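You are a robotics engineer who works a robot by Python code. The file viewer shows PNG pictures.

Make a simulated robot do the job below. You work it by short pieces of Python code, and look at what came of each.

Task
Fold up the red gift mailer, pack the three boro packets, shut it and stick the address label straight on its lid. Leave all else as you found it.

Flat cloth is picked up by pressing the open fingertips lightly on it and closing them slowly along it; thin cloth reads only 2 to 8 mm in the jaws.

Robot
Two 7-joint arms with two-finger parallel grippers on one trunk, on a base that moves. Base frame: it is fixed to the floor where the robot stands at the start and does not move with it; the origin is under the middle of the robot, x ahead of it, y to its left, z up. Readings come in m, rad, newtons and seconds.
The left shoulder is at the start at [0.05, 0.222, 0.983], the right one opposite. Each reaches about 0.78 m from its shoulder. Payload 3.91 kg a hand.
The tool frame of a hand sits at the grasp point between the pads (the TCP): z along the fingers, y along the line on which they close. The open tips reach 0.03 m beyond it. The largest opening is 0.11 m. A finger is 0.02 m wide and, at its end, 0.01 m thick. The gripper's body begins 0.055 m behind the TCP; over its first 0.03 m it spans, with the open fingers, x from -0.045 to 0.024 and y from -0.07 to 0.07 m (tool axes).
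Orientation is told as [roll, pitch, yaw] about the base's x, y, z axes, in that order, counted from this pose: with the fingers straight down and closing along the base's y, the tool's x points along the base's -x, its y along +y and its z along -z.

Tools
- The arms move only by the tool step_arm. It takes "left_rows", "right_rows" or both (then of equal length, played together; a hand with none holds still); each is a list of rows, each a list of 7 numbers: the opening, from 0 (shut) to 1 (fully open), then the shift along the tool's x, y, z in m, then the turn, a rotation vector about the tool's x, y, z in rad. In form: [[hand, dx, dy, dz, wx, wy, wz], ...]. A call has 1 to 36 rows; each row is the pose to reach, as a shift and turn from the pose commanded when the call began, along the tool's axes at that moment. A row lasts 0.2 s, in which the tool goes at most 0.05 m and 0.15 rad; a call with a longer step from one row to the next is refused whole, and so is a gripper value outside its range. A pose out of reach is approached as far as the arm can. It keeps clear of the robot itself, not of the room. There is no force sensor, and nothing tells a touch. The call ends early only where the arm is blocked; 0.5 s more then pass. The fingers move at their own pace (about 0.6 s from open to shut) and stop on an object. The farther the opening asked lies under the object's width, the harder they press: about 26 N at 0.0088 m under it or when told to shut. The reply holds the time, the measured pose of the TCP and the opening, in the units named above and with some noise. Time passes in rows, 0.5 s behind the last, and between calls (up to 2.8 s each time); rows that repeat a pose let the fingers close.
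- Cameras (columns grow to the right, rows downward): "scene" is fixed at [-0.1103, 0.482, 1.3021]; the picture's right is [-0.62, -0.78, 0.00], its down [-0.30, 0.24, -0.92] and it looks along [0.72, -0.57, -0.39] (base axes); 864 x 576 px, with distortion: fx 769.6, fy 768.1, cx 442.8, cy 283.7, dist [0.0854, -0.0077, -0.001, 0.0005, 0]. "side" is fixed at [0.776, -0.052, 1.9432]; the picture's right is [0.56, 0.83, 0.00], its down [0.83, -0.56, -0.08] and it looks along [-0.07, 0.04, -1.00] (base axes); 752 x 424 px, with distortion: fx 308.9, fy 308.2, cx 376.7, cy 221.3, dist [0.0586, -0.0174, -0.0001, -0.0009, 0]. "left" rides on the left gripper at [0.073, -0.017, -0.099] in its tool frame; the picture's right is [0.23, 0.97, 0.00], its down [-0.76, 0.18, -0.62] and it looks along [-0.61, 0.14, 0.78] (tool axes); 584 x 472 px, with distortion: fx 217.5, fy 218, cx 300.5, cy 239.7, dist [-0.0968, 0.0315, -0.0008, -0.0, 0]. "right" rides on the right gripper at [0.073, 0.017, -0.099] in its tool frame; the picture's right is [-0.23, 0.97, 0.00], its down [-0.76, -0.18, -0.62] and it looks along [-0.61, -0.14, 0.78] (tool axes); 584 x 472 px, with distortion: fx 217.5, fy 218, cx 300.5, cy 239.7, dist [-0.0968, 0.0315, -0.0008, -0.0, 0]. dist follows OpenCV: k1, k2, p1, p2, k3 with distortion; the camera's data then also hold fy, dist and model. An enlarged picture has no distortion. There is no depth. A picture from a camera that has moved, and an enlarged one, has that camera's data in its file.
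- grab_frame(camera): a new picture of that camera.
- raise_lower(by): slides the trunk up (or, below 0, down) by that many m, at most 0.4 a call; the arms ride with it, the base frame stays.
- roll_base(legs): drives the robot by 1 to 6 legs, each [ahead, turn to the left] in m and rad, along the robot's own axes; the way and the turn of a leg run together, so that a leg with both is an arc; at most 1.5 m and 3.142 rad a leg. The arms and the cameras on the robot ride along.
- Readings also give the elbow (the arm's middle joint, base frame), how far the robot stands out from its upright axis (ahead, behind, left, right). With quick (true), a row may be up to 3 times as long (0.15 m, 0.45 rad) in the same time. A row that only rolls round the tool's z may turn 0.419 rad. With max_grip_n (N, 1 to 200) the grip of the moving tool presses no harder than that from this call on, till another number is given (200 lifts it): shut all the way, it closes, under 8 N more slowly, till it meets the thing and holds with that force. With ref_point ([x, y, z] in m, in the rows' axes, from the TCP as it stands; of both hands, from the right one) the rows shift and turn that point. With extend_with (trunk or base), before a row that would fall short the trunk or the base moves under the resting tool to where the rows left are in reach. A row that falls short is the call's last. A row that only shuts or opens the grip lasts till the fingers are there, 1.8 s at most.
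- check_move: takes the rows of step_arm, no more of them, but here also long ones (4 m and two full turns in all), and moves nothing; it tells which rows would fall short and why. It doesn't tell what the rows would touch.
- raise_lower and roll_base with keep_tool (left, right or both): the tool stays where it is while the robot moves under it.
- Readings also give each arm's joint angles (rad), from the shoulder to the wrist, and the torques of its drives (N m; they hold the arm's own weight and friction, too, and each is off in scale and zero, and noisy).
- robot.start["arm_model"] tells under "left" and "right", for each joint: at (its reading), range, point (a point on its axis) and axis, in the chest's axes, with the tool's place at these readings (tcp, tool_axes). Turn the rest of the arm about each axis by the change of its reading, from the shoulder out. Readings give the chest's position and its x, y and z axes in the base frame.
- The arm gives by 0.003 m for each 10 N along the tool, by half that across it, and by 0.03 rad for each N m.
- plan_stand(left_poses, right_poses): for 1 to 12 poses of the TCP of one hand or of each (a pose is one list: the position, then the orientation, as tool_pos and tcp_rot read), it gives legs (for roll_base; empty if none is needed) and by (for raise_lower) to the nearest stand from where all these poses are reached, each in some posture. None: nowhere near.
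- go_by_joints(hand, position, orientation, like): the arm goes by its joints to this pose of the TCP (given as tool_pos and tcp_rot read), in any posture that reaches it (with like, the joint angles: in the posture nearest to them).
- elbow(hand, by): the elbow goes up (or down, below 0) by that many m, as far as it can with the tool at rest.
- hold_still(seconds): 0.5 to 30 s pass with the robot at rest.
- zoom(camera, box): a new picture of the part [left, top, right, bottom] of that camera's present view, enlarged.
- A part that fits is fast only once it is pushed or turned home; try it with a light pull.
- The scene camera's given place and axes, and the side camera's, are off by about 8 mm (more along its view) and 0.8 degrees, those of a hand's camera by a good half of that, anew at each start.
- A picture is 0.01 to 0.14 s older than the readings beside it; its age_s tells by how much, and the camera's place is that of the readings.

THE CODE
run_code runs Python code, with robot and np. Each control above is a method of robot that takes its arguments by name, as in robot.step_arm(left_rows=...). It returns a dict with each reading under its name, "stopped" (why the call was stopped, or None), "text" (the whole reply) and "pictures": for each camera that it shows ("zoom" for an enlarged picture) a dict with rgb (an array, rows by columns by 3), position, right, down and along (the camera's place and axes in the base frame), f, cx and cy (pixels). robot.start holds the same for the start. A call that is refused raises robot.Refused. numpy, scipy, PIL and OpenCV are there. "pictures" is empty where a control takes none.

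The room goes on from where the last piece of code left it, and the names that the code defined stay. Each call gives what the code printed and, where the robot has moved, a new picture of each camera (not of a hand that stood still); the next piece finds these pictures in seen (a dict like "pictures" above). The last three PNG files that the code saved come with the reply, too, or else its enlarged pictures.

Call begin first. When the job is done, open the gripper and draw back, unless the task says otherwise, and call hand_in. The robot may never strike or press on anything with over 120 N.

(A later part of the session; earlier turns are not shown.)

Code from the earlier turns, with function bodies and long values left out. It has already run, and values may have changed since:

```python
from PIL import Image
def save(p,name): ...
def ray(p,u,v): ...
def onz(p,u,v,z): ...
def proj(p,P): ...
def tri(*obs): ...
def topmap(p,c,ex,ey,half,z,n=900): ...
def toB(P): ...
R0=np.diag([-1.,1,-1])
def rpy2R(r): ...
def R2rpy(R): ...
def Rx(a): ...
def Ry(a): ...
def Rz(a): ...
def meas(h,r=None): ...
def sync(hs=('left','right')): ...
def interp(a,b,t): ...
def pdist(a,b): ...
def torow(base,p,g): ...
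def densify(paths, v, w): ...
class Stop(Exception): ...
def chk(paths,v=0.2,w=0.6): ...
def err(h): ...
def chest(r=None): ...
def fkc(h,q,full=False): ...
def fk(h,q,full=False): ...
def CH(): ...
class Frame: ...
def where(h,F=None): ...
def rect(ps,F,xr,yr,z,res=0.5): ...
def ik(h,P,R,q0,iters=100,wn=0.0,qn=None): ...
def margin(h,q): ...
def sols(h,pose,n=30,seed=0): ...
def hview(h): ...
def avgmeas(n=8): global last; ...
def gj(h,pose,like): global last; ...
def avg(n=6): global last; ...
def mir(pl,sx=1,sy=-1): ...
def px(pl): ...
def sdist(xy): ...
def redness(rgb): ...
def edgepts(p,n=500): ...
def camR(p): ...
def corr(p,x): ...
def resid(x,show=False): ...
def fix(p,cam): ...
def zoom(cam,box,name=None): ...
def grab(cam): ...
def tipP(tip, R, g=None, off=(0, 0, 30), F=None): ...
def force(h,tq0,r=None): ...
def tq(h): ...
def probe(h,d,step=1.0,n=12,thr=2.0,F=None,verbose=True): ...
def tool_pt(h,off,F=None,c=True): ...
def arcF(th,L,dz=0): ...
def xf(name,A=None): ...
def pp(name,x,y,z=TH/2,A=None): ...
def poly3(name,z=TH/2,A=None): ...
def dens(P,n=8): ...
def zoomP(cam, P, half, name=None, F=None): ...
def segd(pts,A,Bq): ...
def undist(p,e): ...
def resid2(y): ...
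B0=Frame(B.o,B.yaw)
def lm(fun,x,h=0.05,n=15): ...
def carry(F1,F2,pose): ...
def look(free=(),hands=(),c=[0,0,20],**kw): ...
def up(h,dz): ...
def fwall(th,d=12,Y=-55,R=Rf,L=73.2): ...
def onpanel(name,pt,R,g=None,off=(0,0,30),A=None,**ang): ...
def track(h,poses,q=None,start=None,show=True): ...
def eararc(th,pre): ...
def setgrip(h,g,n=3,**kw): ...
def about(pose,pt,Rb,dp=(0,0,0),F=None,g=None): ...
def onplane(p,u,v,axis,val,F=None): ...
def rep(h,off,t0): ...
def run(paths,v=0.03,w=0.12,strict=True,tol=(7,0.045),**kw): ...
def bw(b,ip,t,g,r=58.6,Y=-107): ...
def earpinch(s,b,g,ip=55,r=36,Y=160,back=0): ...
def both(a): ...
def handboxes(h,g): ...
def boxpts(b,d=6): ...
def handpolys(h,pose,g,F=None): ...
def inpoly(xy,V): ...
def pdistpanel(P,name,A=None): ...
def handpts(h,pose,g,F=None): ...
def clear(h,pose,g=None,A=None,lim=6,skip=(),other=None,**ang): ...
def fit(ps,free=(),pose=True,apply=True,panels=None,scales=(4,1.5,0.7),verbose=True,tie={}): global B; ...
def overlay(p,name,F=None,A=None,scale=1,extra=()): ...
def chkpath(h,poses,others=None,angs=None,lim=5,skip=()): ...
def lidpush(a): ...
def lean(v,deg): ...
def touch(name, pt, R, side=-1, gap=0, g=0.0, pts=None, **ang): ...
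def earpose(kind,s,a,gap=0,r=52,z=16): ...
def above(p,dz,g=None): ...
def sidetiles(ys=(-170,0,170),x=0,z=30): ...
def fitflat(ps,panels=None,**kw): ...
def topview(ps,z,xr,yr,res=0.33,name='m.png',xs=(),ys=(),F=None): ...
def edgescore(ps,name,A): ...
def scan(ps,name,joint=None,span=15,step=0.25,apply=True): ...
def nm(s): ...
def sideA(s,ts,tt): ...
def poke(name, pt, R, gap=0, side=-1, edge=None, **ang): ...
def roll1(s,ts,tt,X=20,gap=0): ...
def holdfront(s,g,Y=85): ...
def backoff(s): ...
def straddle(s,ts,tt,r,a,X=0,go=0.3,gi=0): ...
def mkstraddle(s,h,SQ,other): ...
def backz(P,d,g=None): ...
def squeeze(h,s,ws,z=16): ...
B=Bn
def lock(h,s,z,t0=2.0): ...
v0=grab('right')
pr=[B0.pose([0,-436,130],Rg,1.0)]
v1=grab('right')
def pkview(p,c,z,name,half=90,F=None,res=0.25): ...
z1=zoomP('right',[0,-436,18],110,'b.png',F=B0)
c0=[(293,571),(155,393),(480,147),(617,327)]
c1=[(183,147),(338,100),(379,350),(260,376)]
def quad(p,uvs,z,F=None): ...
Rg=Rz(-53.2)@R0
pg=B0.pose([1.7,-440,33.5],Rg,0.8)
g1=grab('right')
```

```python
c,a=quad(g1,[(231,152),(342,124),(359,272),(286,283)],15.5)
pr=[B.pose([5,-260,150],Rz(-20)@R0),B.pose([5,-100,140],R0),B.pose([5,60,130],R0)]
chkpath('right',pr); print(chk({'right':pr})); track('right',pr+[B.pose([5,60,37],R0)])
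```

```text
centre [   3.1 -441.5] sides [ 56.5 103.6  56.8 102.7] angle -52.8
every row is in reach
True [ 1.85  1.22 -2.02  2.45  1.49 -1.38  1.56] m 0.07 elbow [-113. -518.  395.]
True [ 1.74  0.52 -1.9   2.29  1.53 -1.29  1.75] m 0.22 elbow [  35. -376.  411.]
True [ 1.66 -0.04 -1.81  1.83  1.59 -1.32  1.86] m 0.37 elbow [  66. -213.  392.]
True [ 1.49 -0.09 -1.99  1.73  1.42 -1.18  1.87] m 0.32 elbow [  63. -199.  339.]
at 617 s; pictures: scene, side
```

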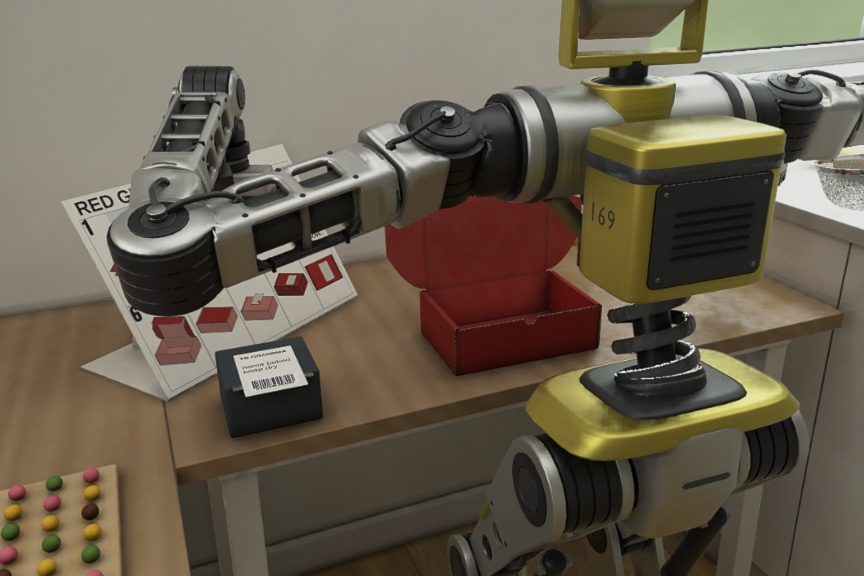

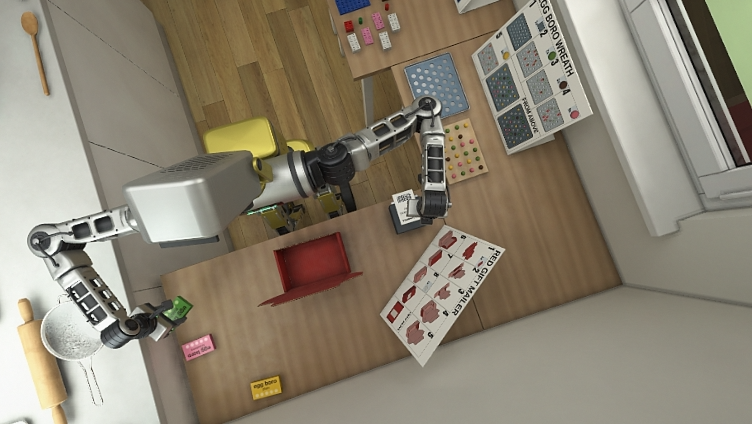

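```python
run({'right':[B.pose([5,-330,150],Rz(-20)@R0)]},v=0.03)
last=robot.roll_base(legs=[[-0.15,0.0]],keep_tool='right'); print(last['stopped'],last['robot x, y, heading'] if 'robot x, y, heading' in last else list(last.keys())); sync(['left','right'])
print(where('left',B0),where('right'))
pr=[B.pose([5,-200,140],R0),B.pose([5,60,130],R0)]
chkpath('right',pr); print(chk({'right':pr})); track('right',pr+[B.pose([5,60,37],R0)])
```

```text
None [0.2716, -0.1699, -0.307]
(array([-236.7,  426.7,  230. ]), array([  0.2,  -0.1, -19.7]), 0.0276) (array([   1.5, -330.2,  147.3]), array([  0.1,  -0.2, -20.5]), 0.057)
every row is in reach
True [ 1.74  0.73 -1.93  1.81  1.64 -1.31  1.05] m 0.64 elbow [-152. -431.  404.]
True [ 1.63 -0.07 -1.83  1.26  1.71 -1.34  1.31] m 0.33 elbow [ -88. -206.  383.]
True [ 1.46 -0.12 -1.94  1.14  1.61 -1.2   1.27] m 0.28 elbow [ -93. -191.  330.]
at 622 s; pictures: scene, right, left, side
```

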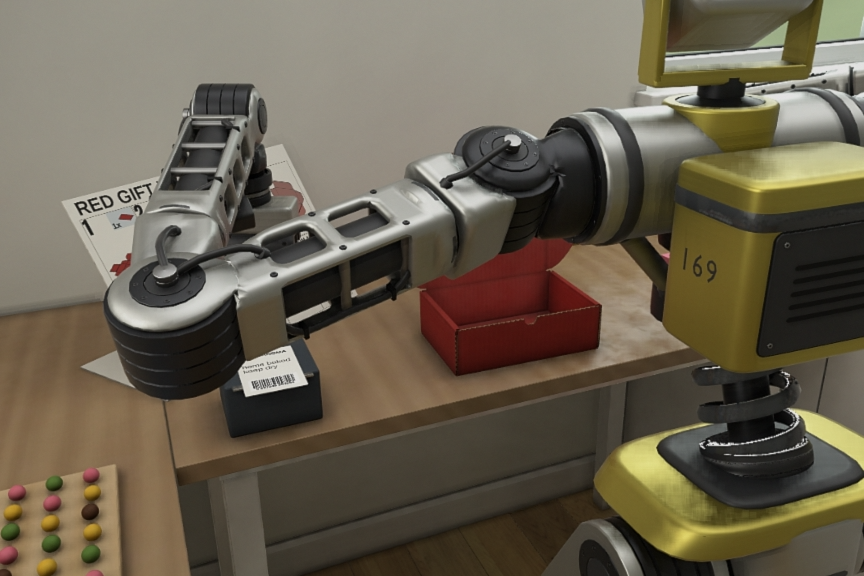

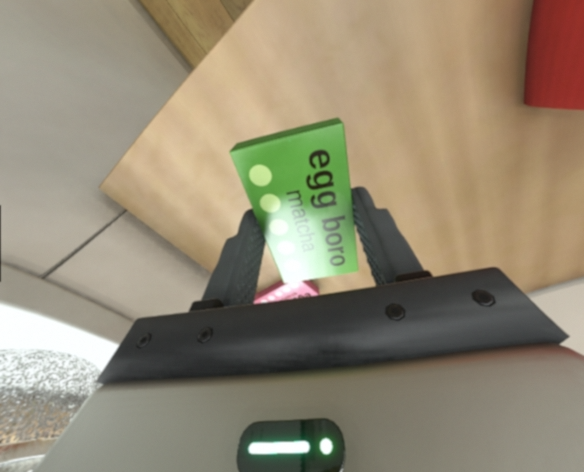

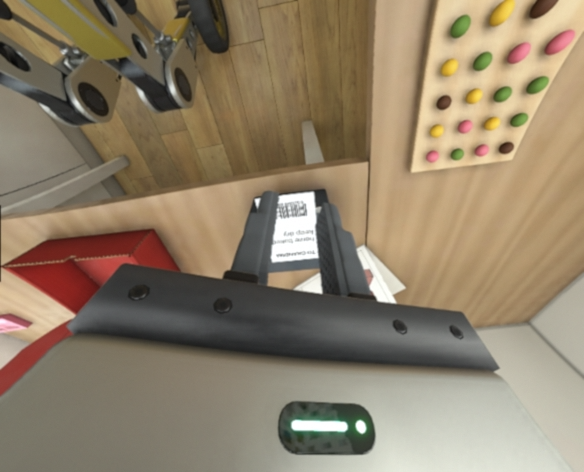

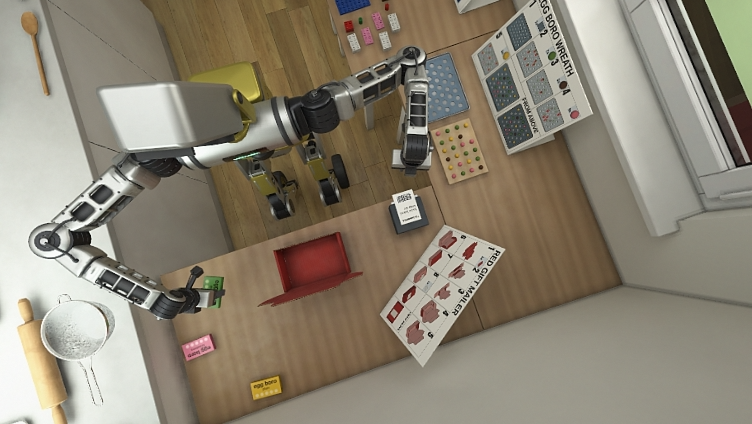

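```python
pr=[B.pose([3,-200,140],R0),B.pose([3,60,130],R0)]
run({'right':pr},v=0.03); print(where('right'))
p=grab('right')
overlay(p,'a.png',scale=2)
topview(p,76.5,(-110,110),(-140,140),res=0.33,name='b.png',xs=(-78,75),ys=(-119.4,-110,110,119.4));
```

```text
(array([  4.7,  57.7, 130.9]), array([ 0.1, -0.1, -0. ]), 0.057)
at 625 s; pictures: scene, right, side, a.png, b.png
```

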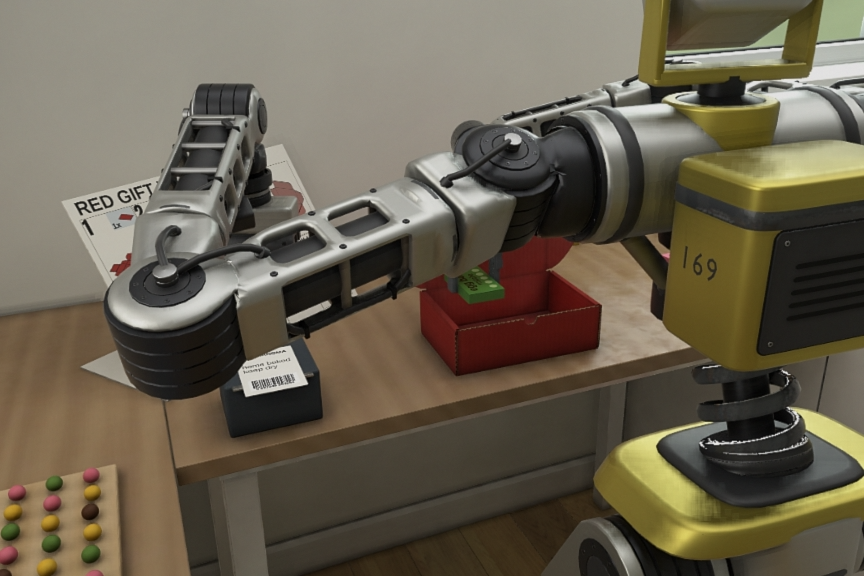

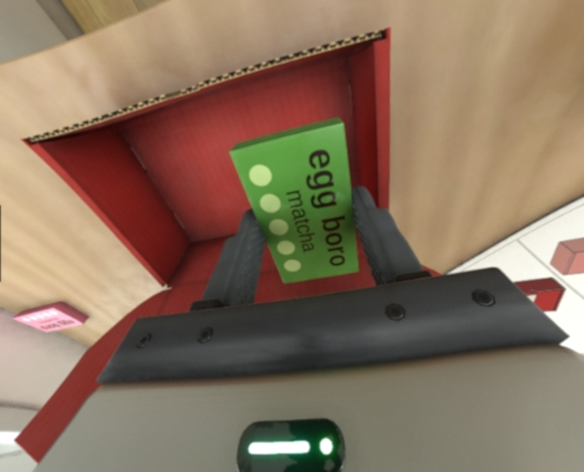

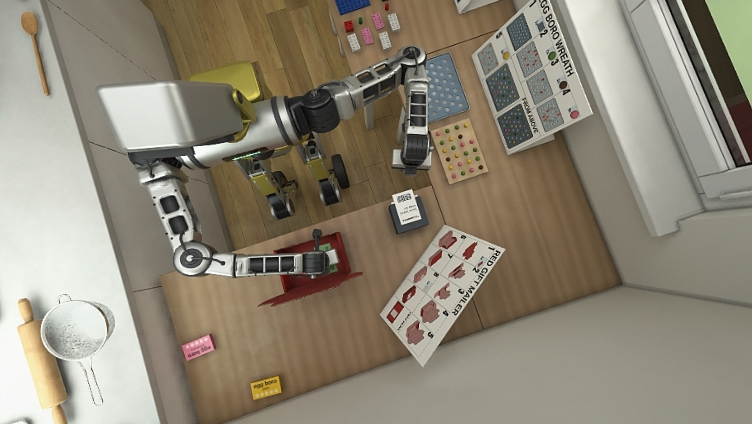

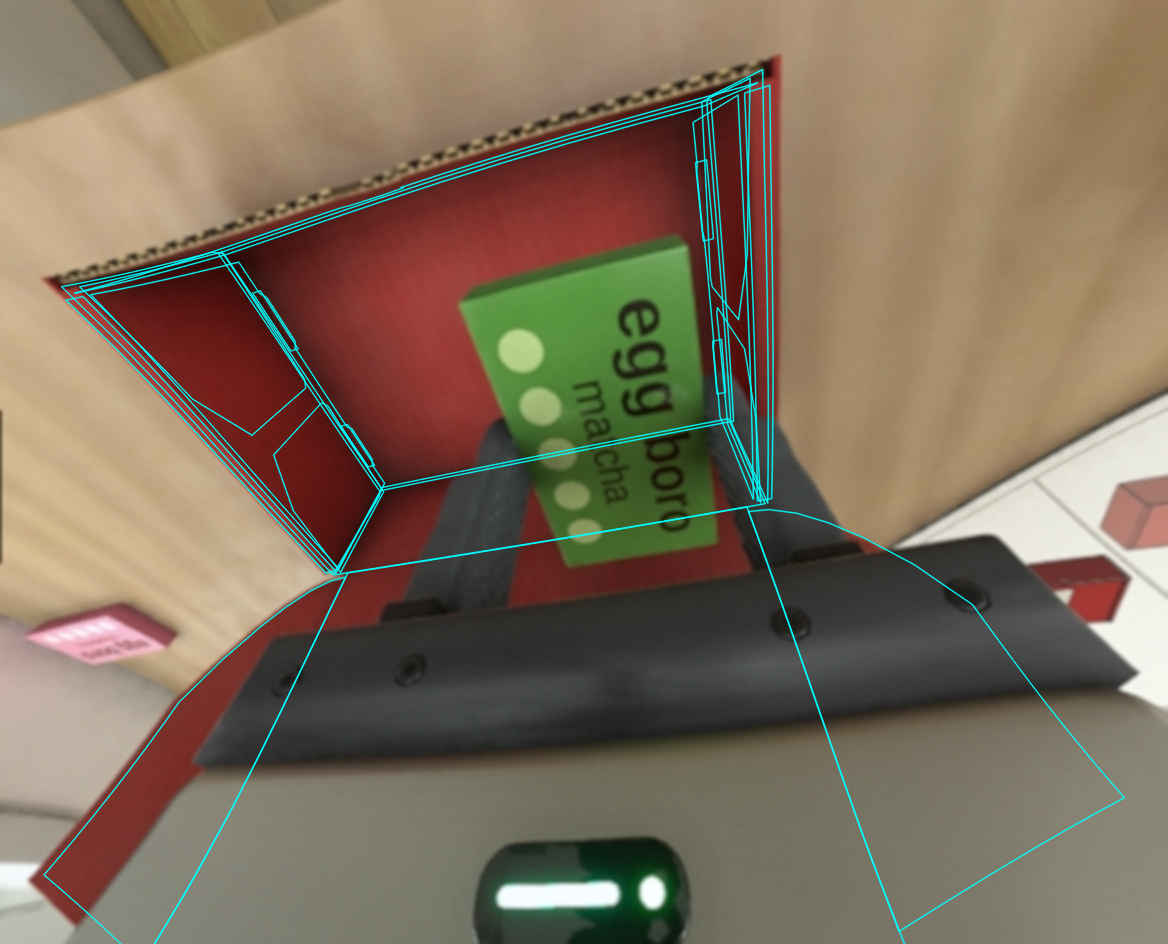

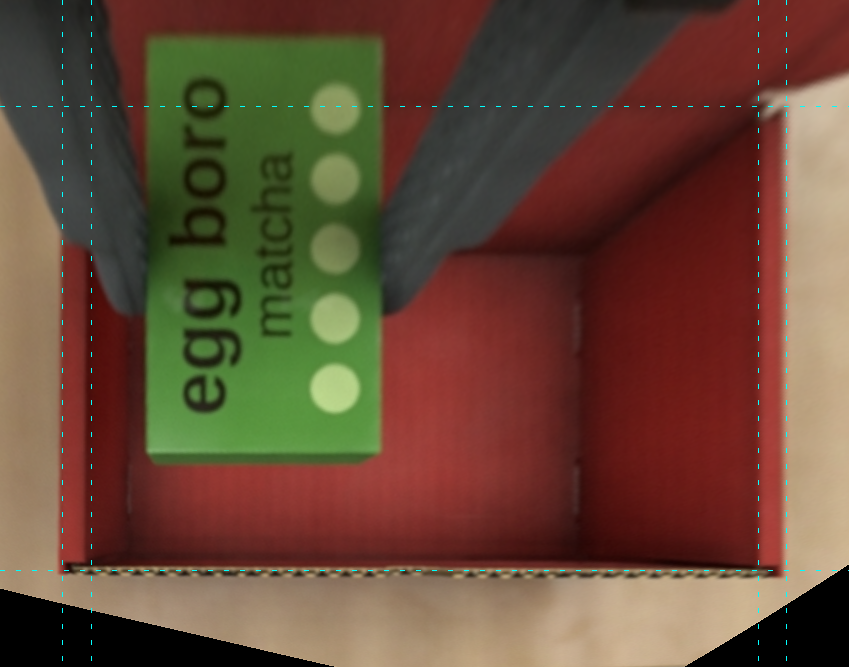

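```python
pg=B.pose([3,61.5,36.8],R0)
chkpath('right',[above(pg,30,0.52),above(pg,0,0.58)],lim=3)
run({'right':[above(pg,60)]},v=0.02); print(where('right'))
run({'right':[above(pg,10)]},v=0.015); run({'right':[pg]},v=0.005); print(where('right'))
setgrip('right',0.58,4); print(where('right'))
run({'right':[up('right',25)]},v=0.01); run({'right':[B.pose([3,55,130],R0)]},v=0.03)
p=grab('right'); topview(p,18,(-110,110),(-140,140),res=0.33,name='b.png',xs=(-75,75),ys=(-110,0,110));
```

```text
1 {('finp', 'earFL'): 2.6, ('finp', 'innerL'): 1.6}
(array([ 5.2, 59.5, 97.9]), array([ 0.2, -0.2, -0. ]), 0.057)
(array([ 2.4, 60.7, 38.2]), array([ 0.2, -0.1, -0. ]), 0.057)
(array([ 2.4, 60.7, 38.1]), array([ 0.2, -0.1, -0. ]), 0.0638)
at 631 s; pictures: scene, right, side, b.png
```

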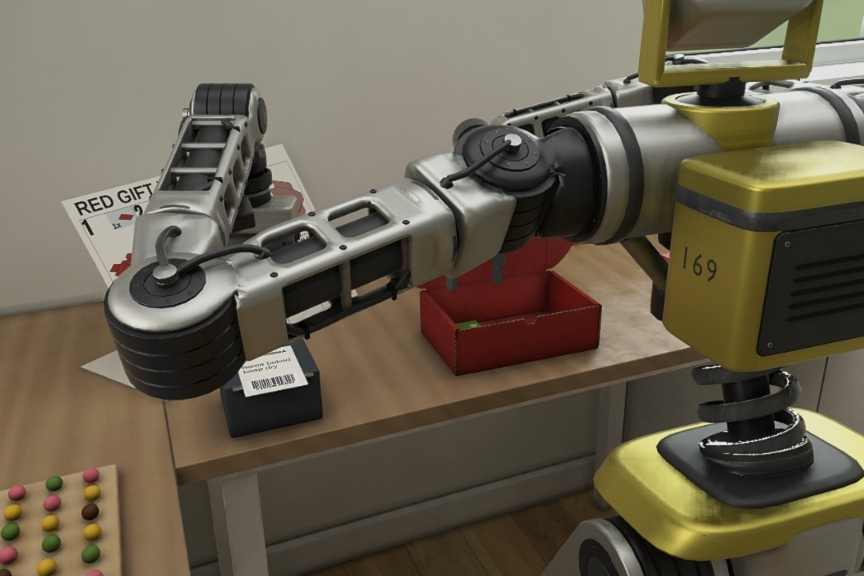

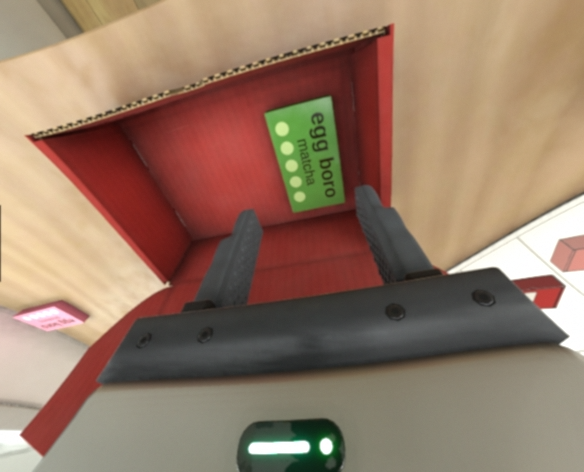

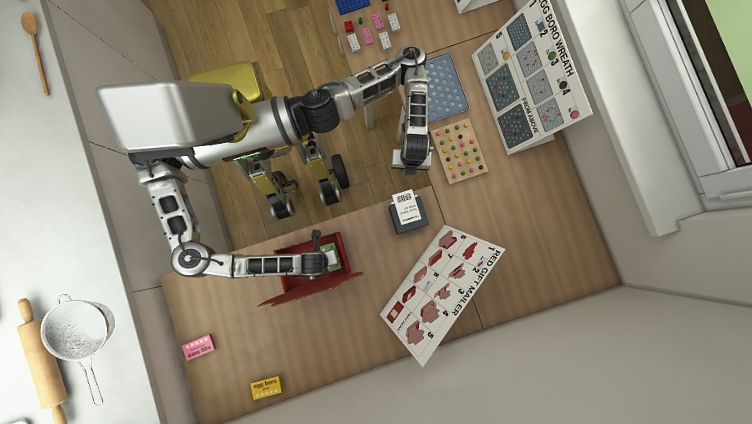

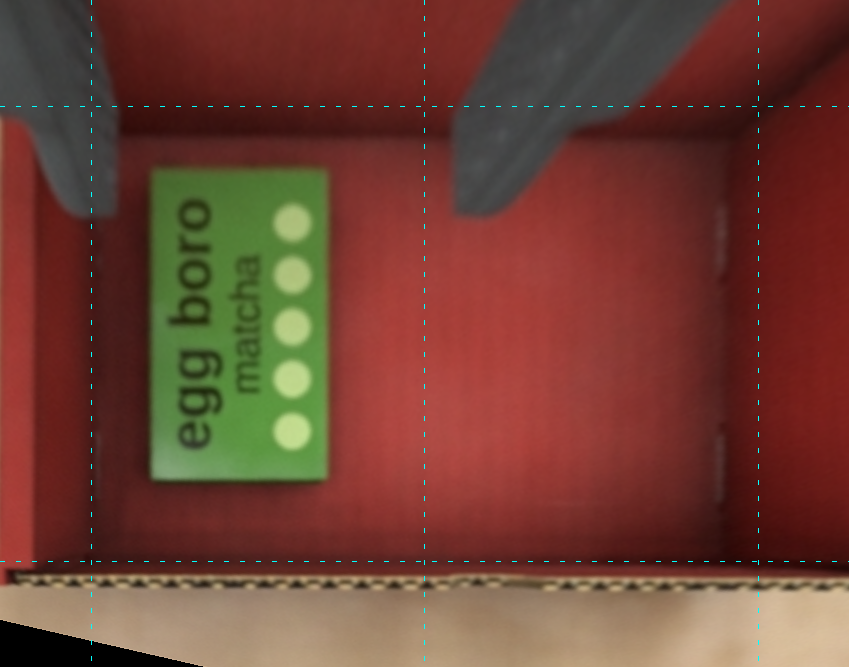

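```python
run({'right':[B.pose([0,-60,150],R0,0.8),B.pose([0,-330,160],R0,1.0)]},v=0.04)
last=robot.roll_base(legs=[[0.17,0.0]]); print(last['stopped'],last['robot x, y, heading']); sync(['left','right'])
print(where('left',B0),where('right',B0), B0.inv(last['chest position']))
for t in (15,20,25,30,35):
    Rt=Ry(-t)@R0
    pg=tipP([349,-264,4],Rt,1.0,F=B0)
    print(t,Rt[:,2].round(2),chk({'right':[above(pg,60),pg]})[:150]); track('right',[above(pg,60),pg])
```

```text
None [0.4405, -0.2238, -0.311]
(array([-64.4, 426.6, 229.7]), array([  0.2,   0. , -19.8]), 0.0276) (array([ 139.1, -309.4,  159.5]), array([0.2, 0.3, 0. ]), 0.1098) [-297.975    -4.5739  368.4622]
15 [ 0.26  0.   -0.97] every row is in reach
True [ 1.52  0.47 -1.87  0.86  1.64 -1.06  0.41] m 0.7 elbow [  60. -366.  350.]
True [ 1.4   0.4  -1.87  0.72  1.65 -0.96  0.35] m 0.68 elbow [  63. -346.  314.]
20 [ 0.34  0.   -0.94] every row is in reach
True [ 1.53  0.54 -1.89  1.01  1.55 -0.96  0.52] m 0.68 elbow [  51. -385.  353.]
True [ 1.41  0.48 -1.9   0.89  1.54 -0.86  0.49] m 0.67 elbow [  55. -368.  319.]
25 [ 0.42  0.   -0.91] every row is in reach
True [ 1.54  0.6  -1.91  1.13  1.43 -0.87  0.65] m 0.66 elbow [  43. -400.  354.]
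True [ 1.42  0.54 -1.92  1.01  1.42 -0.76  0.63] m 0.64 elbow [  48. -384.  322.]
30 [ 0.5   0.   -0.87] every row is in reach
True [ 1.54  0.65 -1.93  1.23  1.3  -0.79  0.78] m 0.64 elbow [  35. -412.  354.]
True [ 1.42  0.59 -1.95  1.11  1.26 -0.68  0.79] m 0.61 elbow [  41. -396.  323.]
35 [ 0.57  0.   -0.82] every row is in reach
True [ 1.54  0.69 -1.95  1.31  1.13 -0.73  0.93] m 0.62 elbow [  28. -421.  353.]
True [ 1.42  0.62 -1.97  1.19  1.06 -0.62  0.97] m 0.6 elbow [  35. -406.  322.]
at 636 s; pictures: scene, right, left, side
```

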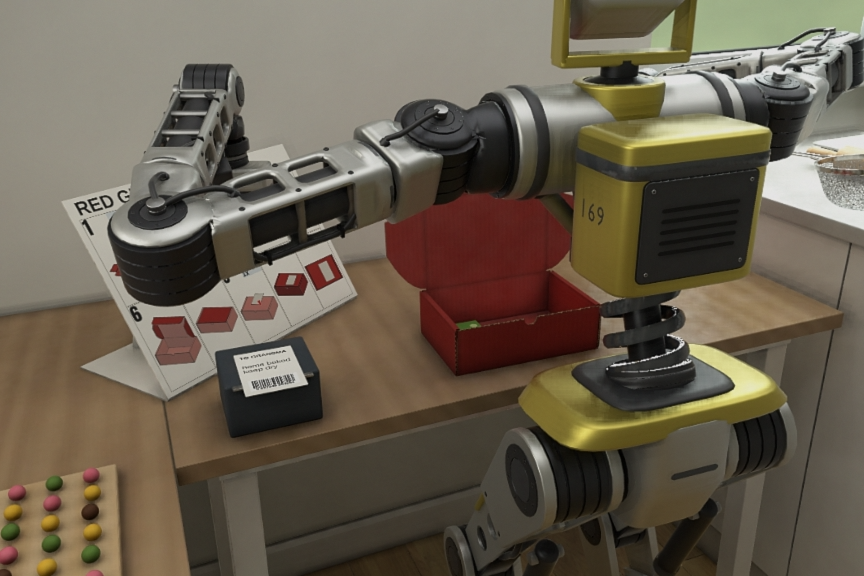

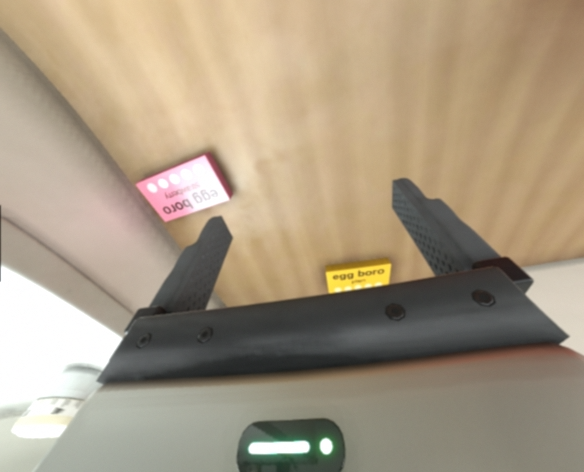

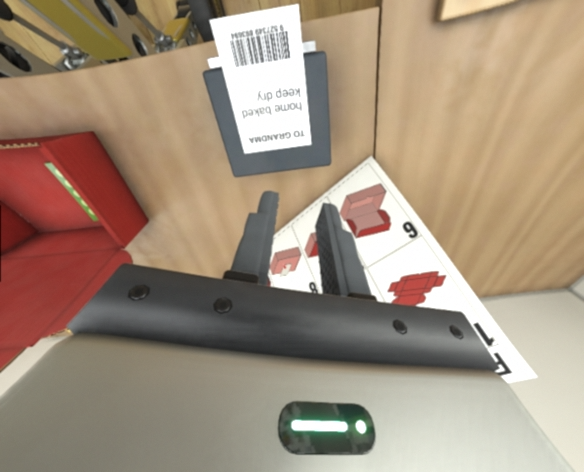

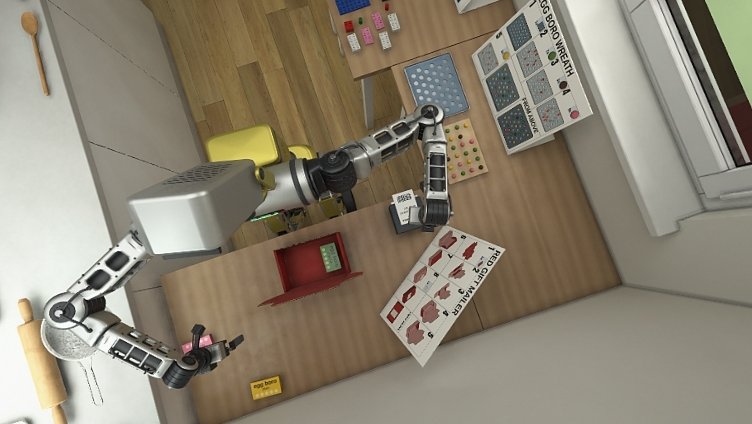

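```python
vp0=grab('right')
Rg=Rz(-85)@R0
pr=[B0.pose([142,-420,140],Rg,0.8)]
print(chk({'right':pr})); track('right',pr+[B0.pose([142,-461,33],Rg,0.8)])
run({'right':pr},v=0.03)
vp1=zoomP('right',[142,-465,15],110,'b.png',F=B0)
pkview(vp1,(142,-465),15,'c.png'); pkview(vp0,(142,-465),15,'d.png');
```

```text
every row is in reach
True [ 1.8   1.22 -1.99  1.6   1.65 -1.36  1.84] m 0.57 elbow [ -95. -519.  388.]
True [ 1.56  1.15 -2.06  1.38  1.67 -1.08  1.68] m 0.5 elbow [ -77. -512.  358.]
at 639 s; pictures: scene, right, side, b.png, c.png, d.png
```

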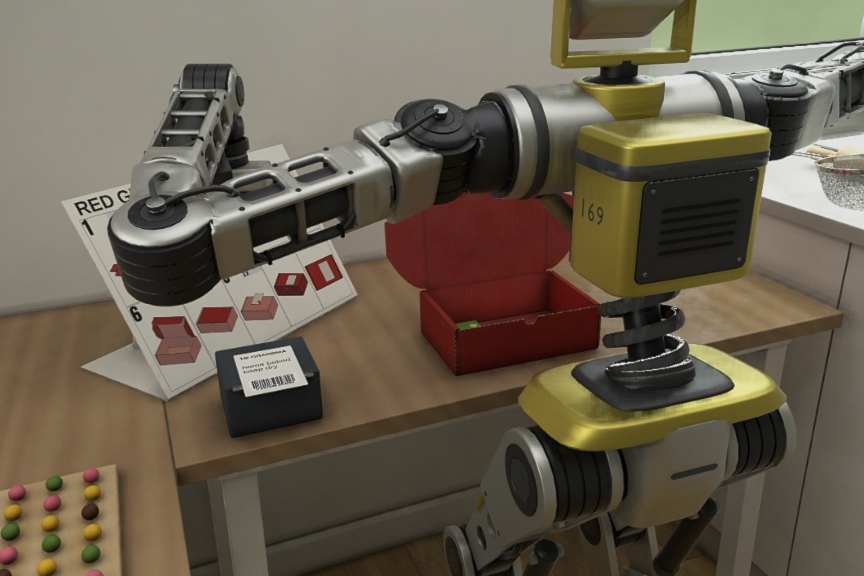

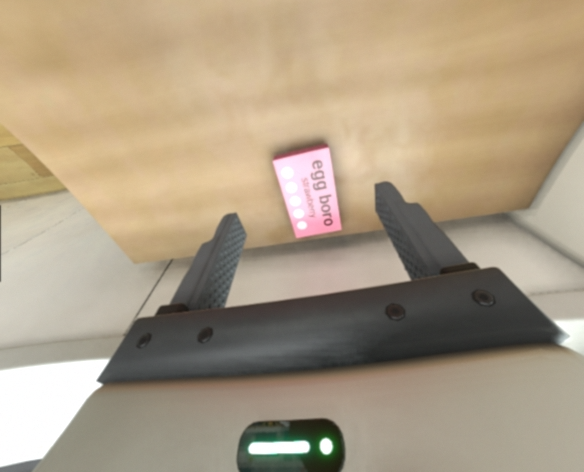

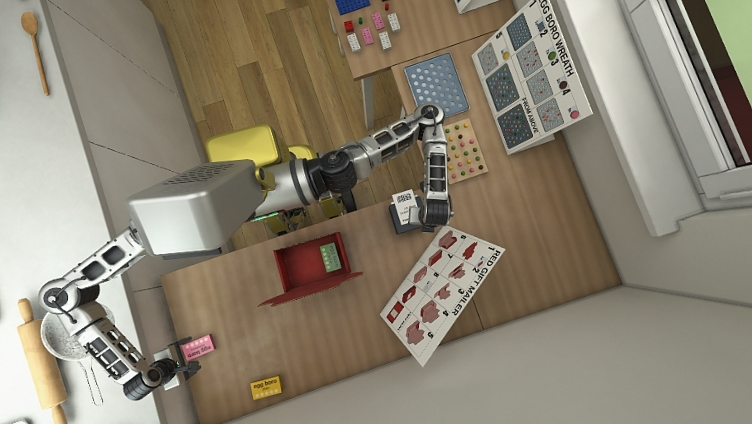

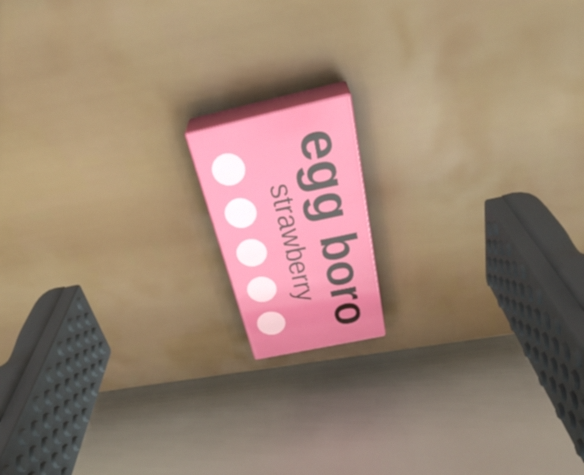

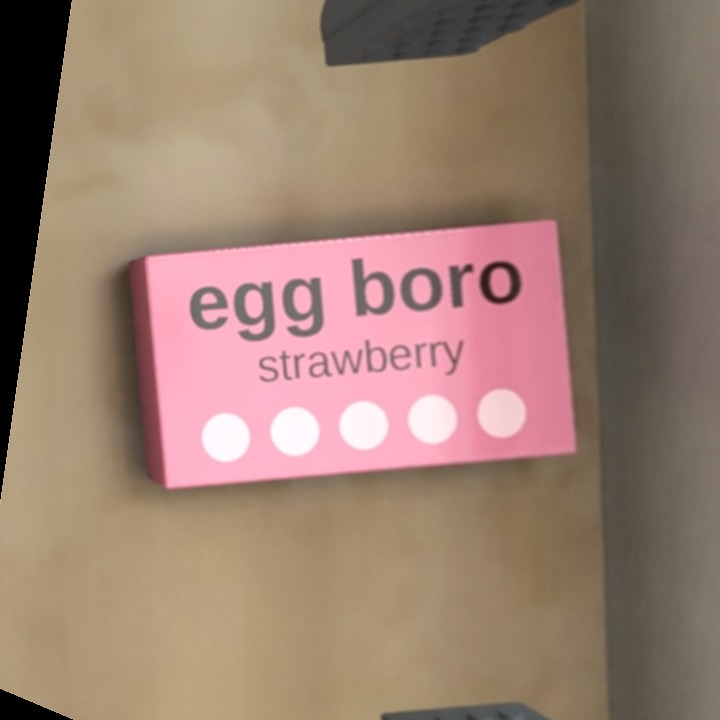

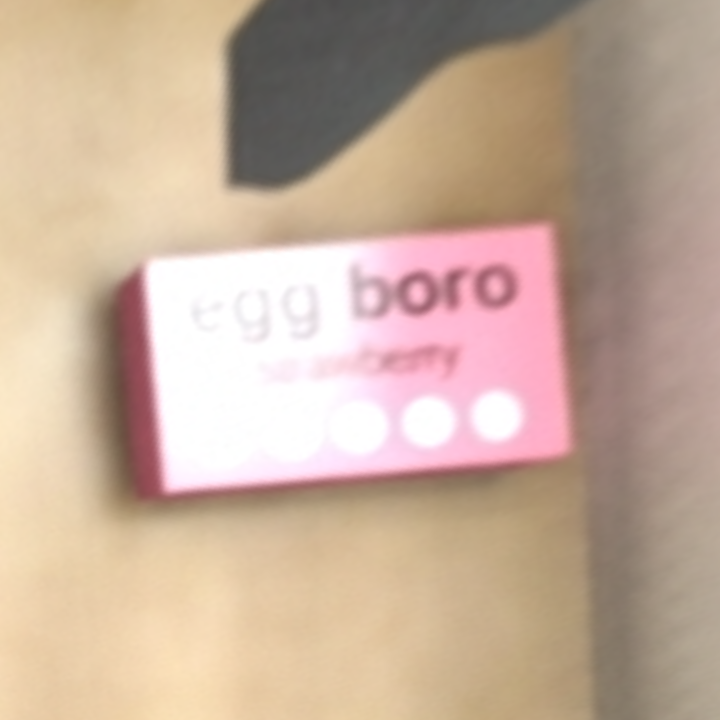

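```python
Rg=Rz(-84.9)@R0
pg=B0.pose([143.3,-463,33.5],Rg,0.8)
run({'right':[above(pg,60)]},v=0.02); run({'right':[pg]},v=0.015)
setgrip('right',0.0,3,max_grip_n=10); setgrip('right',0.0,3)
print(where('right',B0))
run({'right':[B0.pose([143,-455,65],Rg)]},v=0.015); run({'right':[B0.pose([140,-400,150],Rg)]},v=0.03)
pr=[B0.pose([130,-340,160],Rz(-20)@R0)]
print(chk({'right':pr})); run({'right':pr},v=0.03)
print(where('right',B0))
```

```text
(array([ 142.7, -465. ,   35.3]), array([  0.1,  -0.1, -84.8]), 0.0569)
every row is in reach
(array([ 129.8, -339.9,  162. ]), array([ -0.1,   0.1, -20.2]), 0.0569)
at 650 s; pictures: scene, right, side
```

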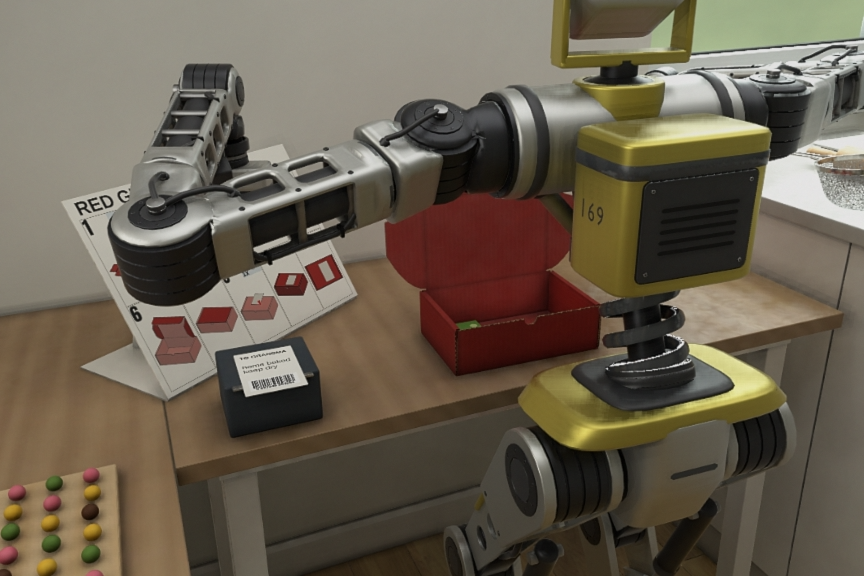

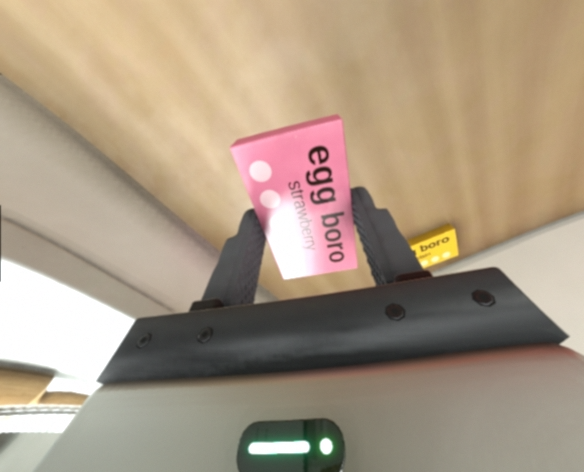

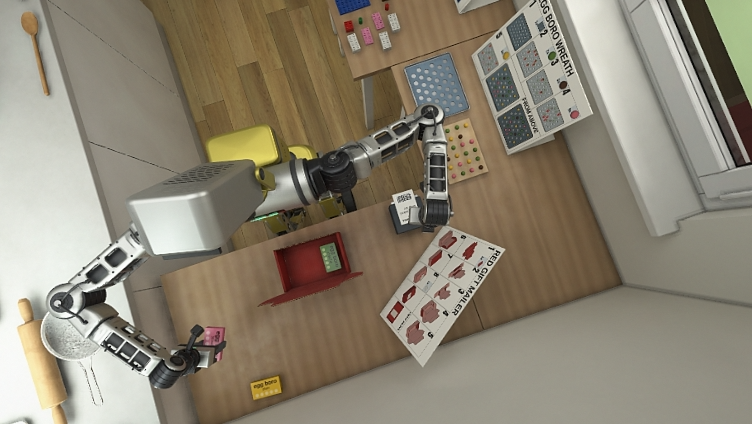

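```python
last=robot.roll_base(legs=[[-0.17,0.0]]); print(last['stopped'],last['robot x, y, heading']); sync(['left','right'])
print(where('left',B0),where('right'), B0.inv(last['chest position']))
pr=[B.pose([3,-220,145],R0),B.pose([3,-59,130],R0)]
chkpath('right',pr); print(chk({'right':pr})); track('right',pr+[B.pose([3,-60,37],R0)])
run({'right':pr},v=0.03); print(where('right'))
p=grab('right')
topview(p,76.5,(-110,110),(-140,140),res=0.33,name='b.png',xs=(-78,75),ys=(-119.4,-110,110,119.4));
```

```text
None [0.2781, -0.1703, -0.313]
(array([-234.3,  426.4,  230.4]), array([  0.2,   0.1, -19.9]), 0.0276) (array([  -8.4, -361.2,  162.1]), array([ -0.1,   0.2, -20.2]), 0.0569) [-469.663    -4.2692  367.3622]
every row is in reach
True [ 1.6   0.82 -1.72  1.82  1.56 -1.45  1.  ] m 0.56 elbow [-168. -450.  371.]
True [ 1.56  0.34 -1.71  1.62  1.55 -1.43  1.28] m 0.58 elbow [ -98. -326.  360.]
True [ 1.4   0.3  -1.81  1.52  1.41 -1.28  1.26] m 0.7 elbow [-100. -316.  313.]
(array([  3.1, -59.5, 130.5]), array([ 0. ,  0.2, -0.2]), 0.0569)
at 655 s; pictures: scene, right, left, side, b.png
```

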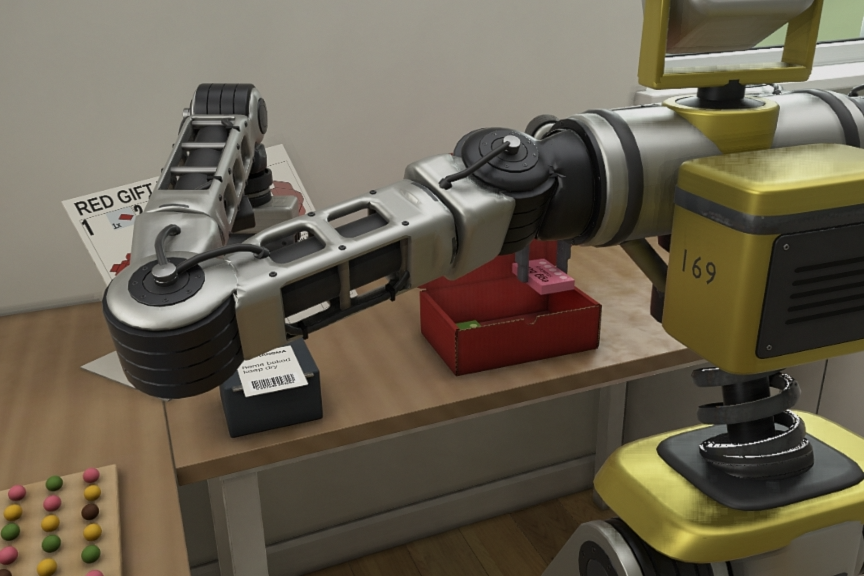

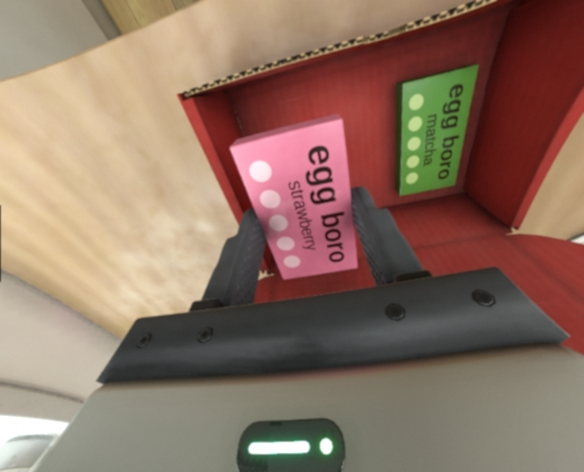

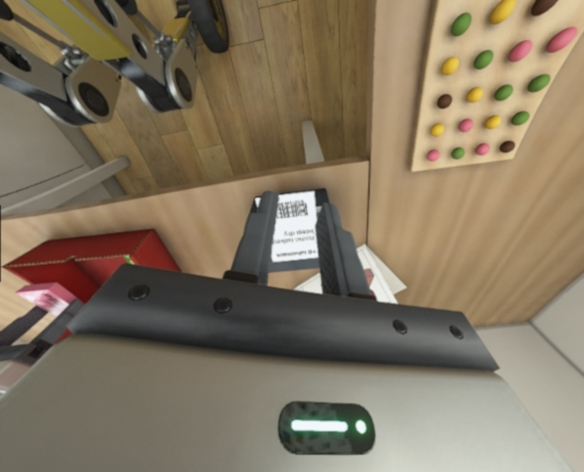

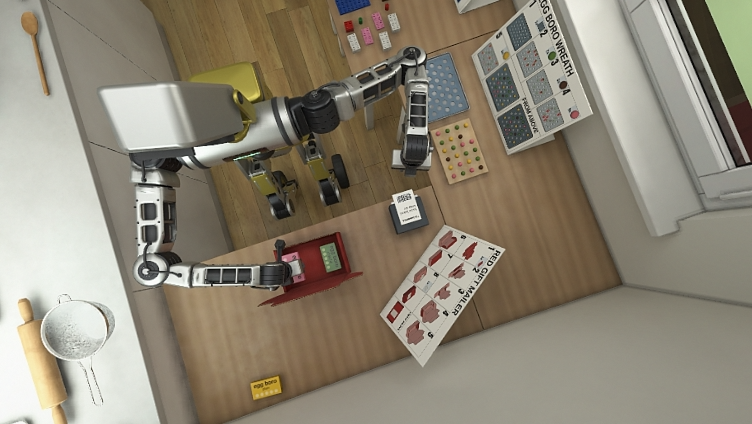

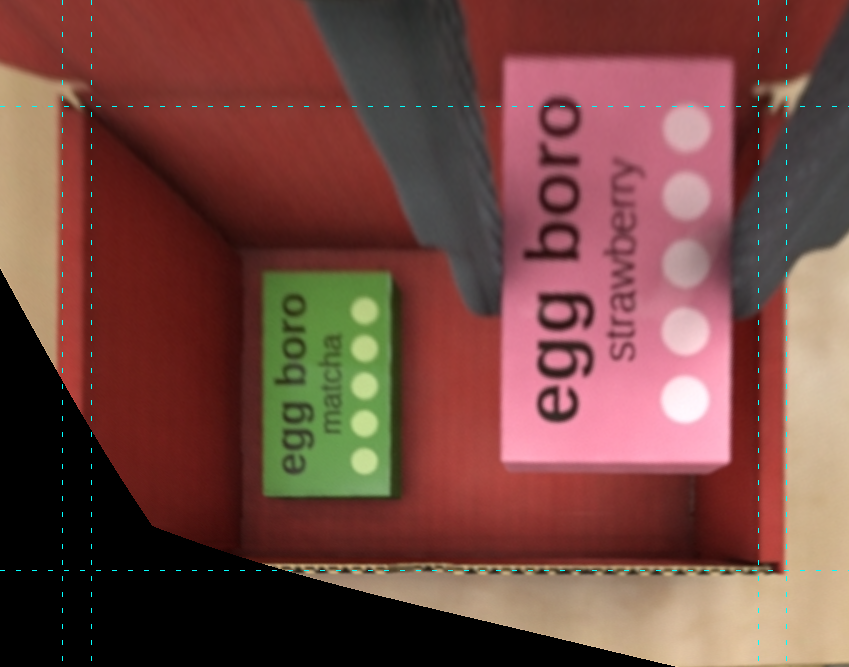

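```python
pg=B.pose([3,-62,37.2],R0)
run({'right':[above(pg,60)]},v=0.02); print(where('right'))
run({'right':[above(pg,10)]},v=0.015); run({'right':[pg]},v=0.005); print(where('right'))
setgrip('right',0.575,4); print(where('right'))
run({'right':[up('right',25)]},v=0.01); run({'right':[B.pose([3,-58,130],R0),B.pose([10,0,140],R0,1.0)]},v=0.03)
p=grab('right'); topview(p,18,(-110,110),(-140,140),res=0.33,name='b.png',xs=(-75,75),ys=(-110,-29,29,110));
```

```text
(array([  3. , -60.2,  95.4]), array([ 0. ,  0.2, -0.2]), 0.0569)
(array([  3.8, -61.3,  38.3]), array([ 0. ,  0.3, -0.2]), 0.057)
(array([  4.5, -62.1,  35.7]), array([-0.1,  0.1, -0.2]), 0.0636)
at 661 s; pictures: scene, right, side, b.png
```

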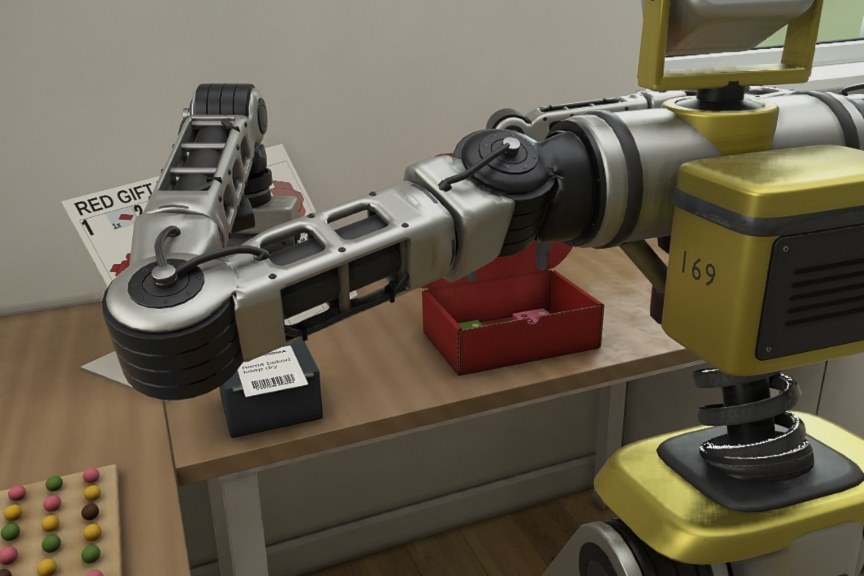

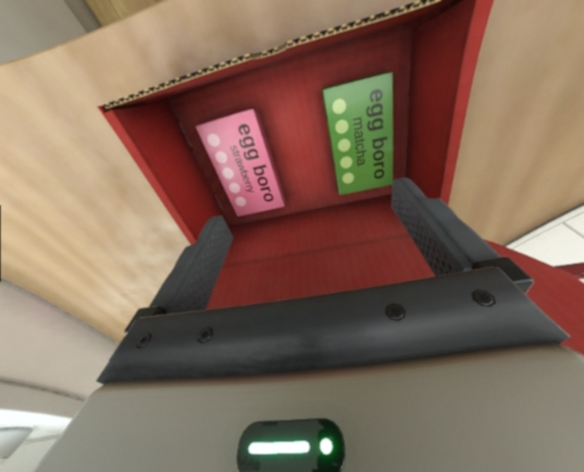

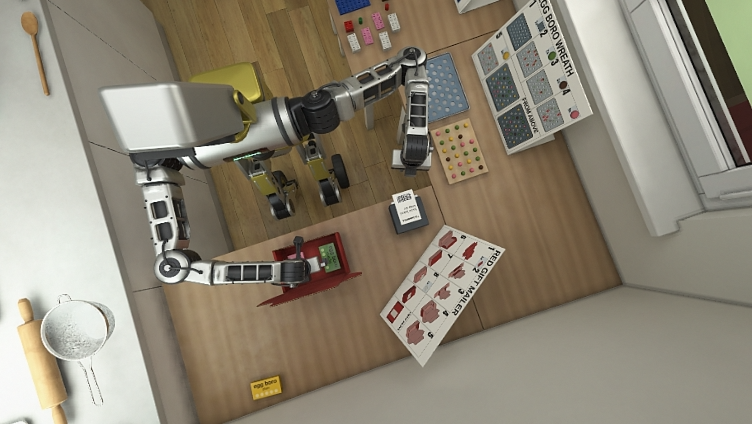

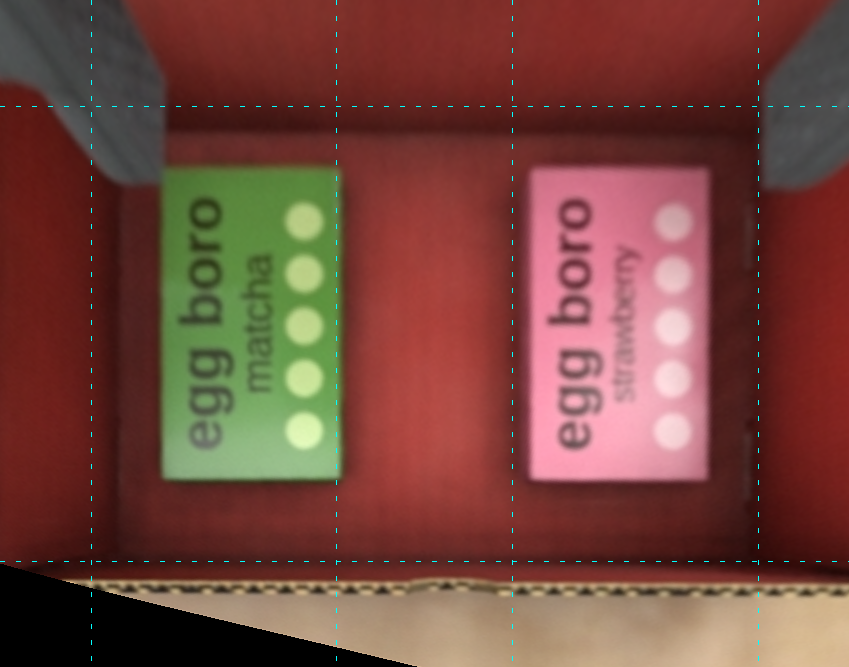

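```python
topview(p,76.5,(-110,110),(-140,140),res=0.33,name='a.png',xs=(-78,75),ys=(-119.4,-110,110,119.4));
pg=B.pose([3,-3.5,37],R0,0.2)
run({'right':[B.pose([3,-3.5,120],R0,0.2)]*2},v=0.03); run({'right':[pg]},v=0.02)
run({'right':[(pg[0],pg[1],g) for g in (0.25,0.3,0.34,0.37,0.40,0.43,0.43)]})
print(where('right'))
setgrip('right',0.3,2)
run({'right':[B.pose([3,-3.5,90],R0),B.pose([10,0,140],R0,1.0)]},v=0.03)
p=grab('right'); topview(p,18,(-110,110),(-140,140),res=0.33,name='b.png',xs=(-75,75),ys=(-110,-32.5,25.5,110));
```

```text
DEV right [ 3.9 -0.4 11. ] [-0.    -0.004 -0.003]
DEV right [ 4.6  2.2 12.9] [ 0.002 -0.008 -0.   ]
(array([ 7.6, -1.3, 49.9]), array([ 0.1, -0.5, -0. ]), 0.0476)
DEV right [ 4.8  1.2 11.7] [ 0.003 -0.004 -0.   ]
at 669 s; pictures: scene, side, a.png, b.png
```

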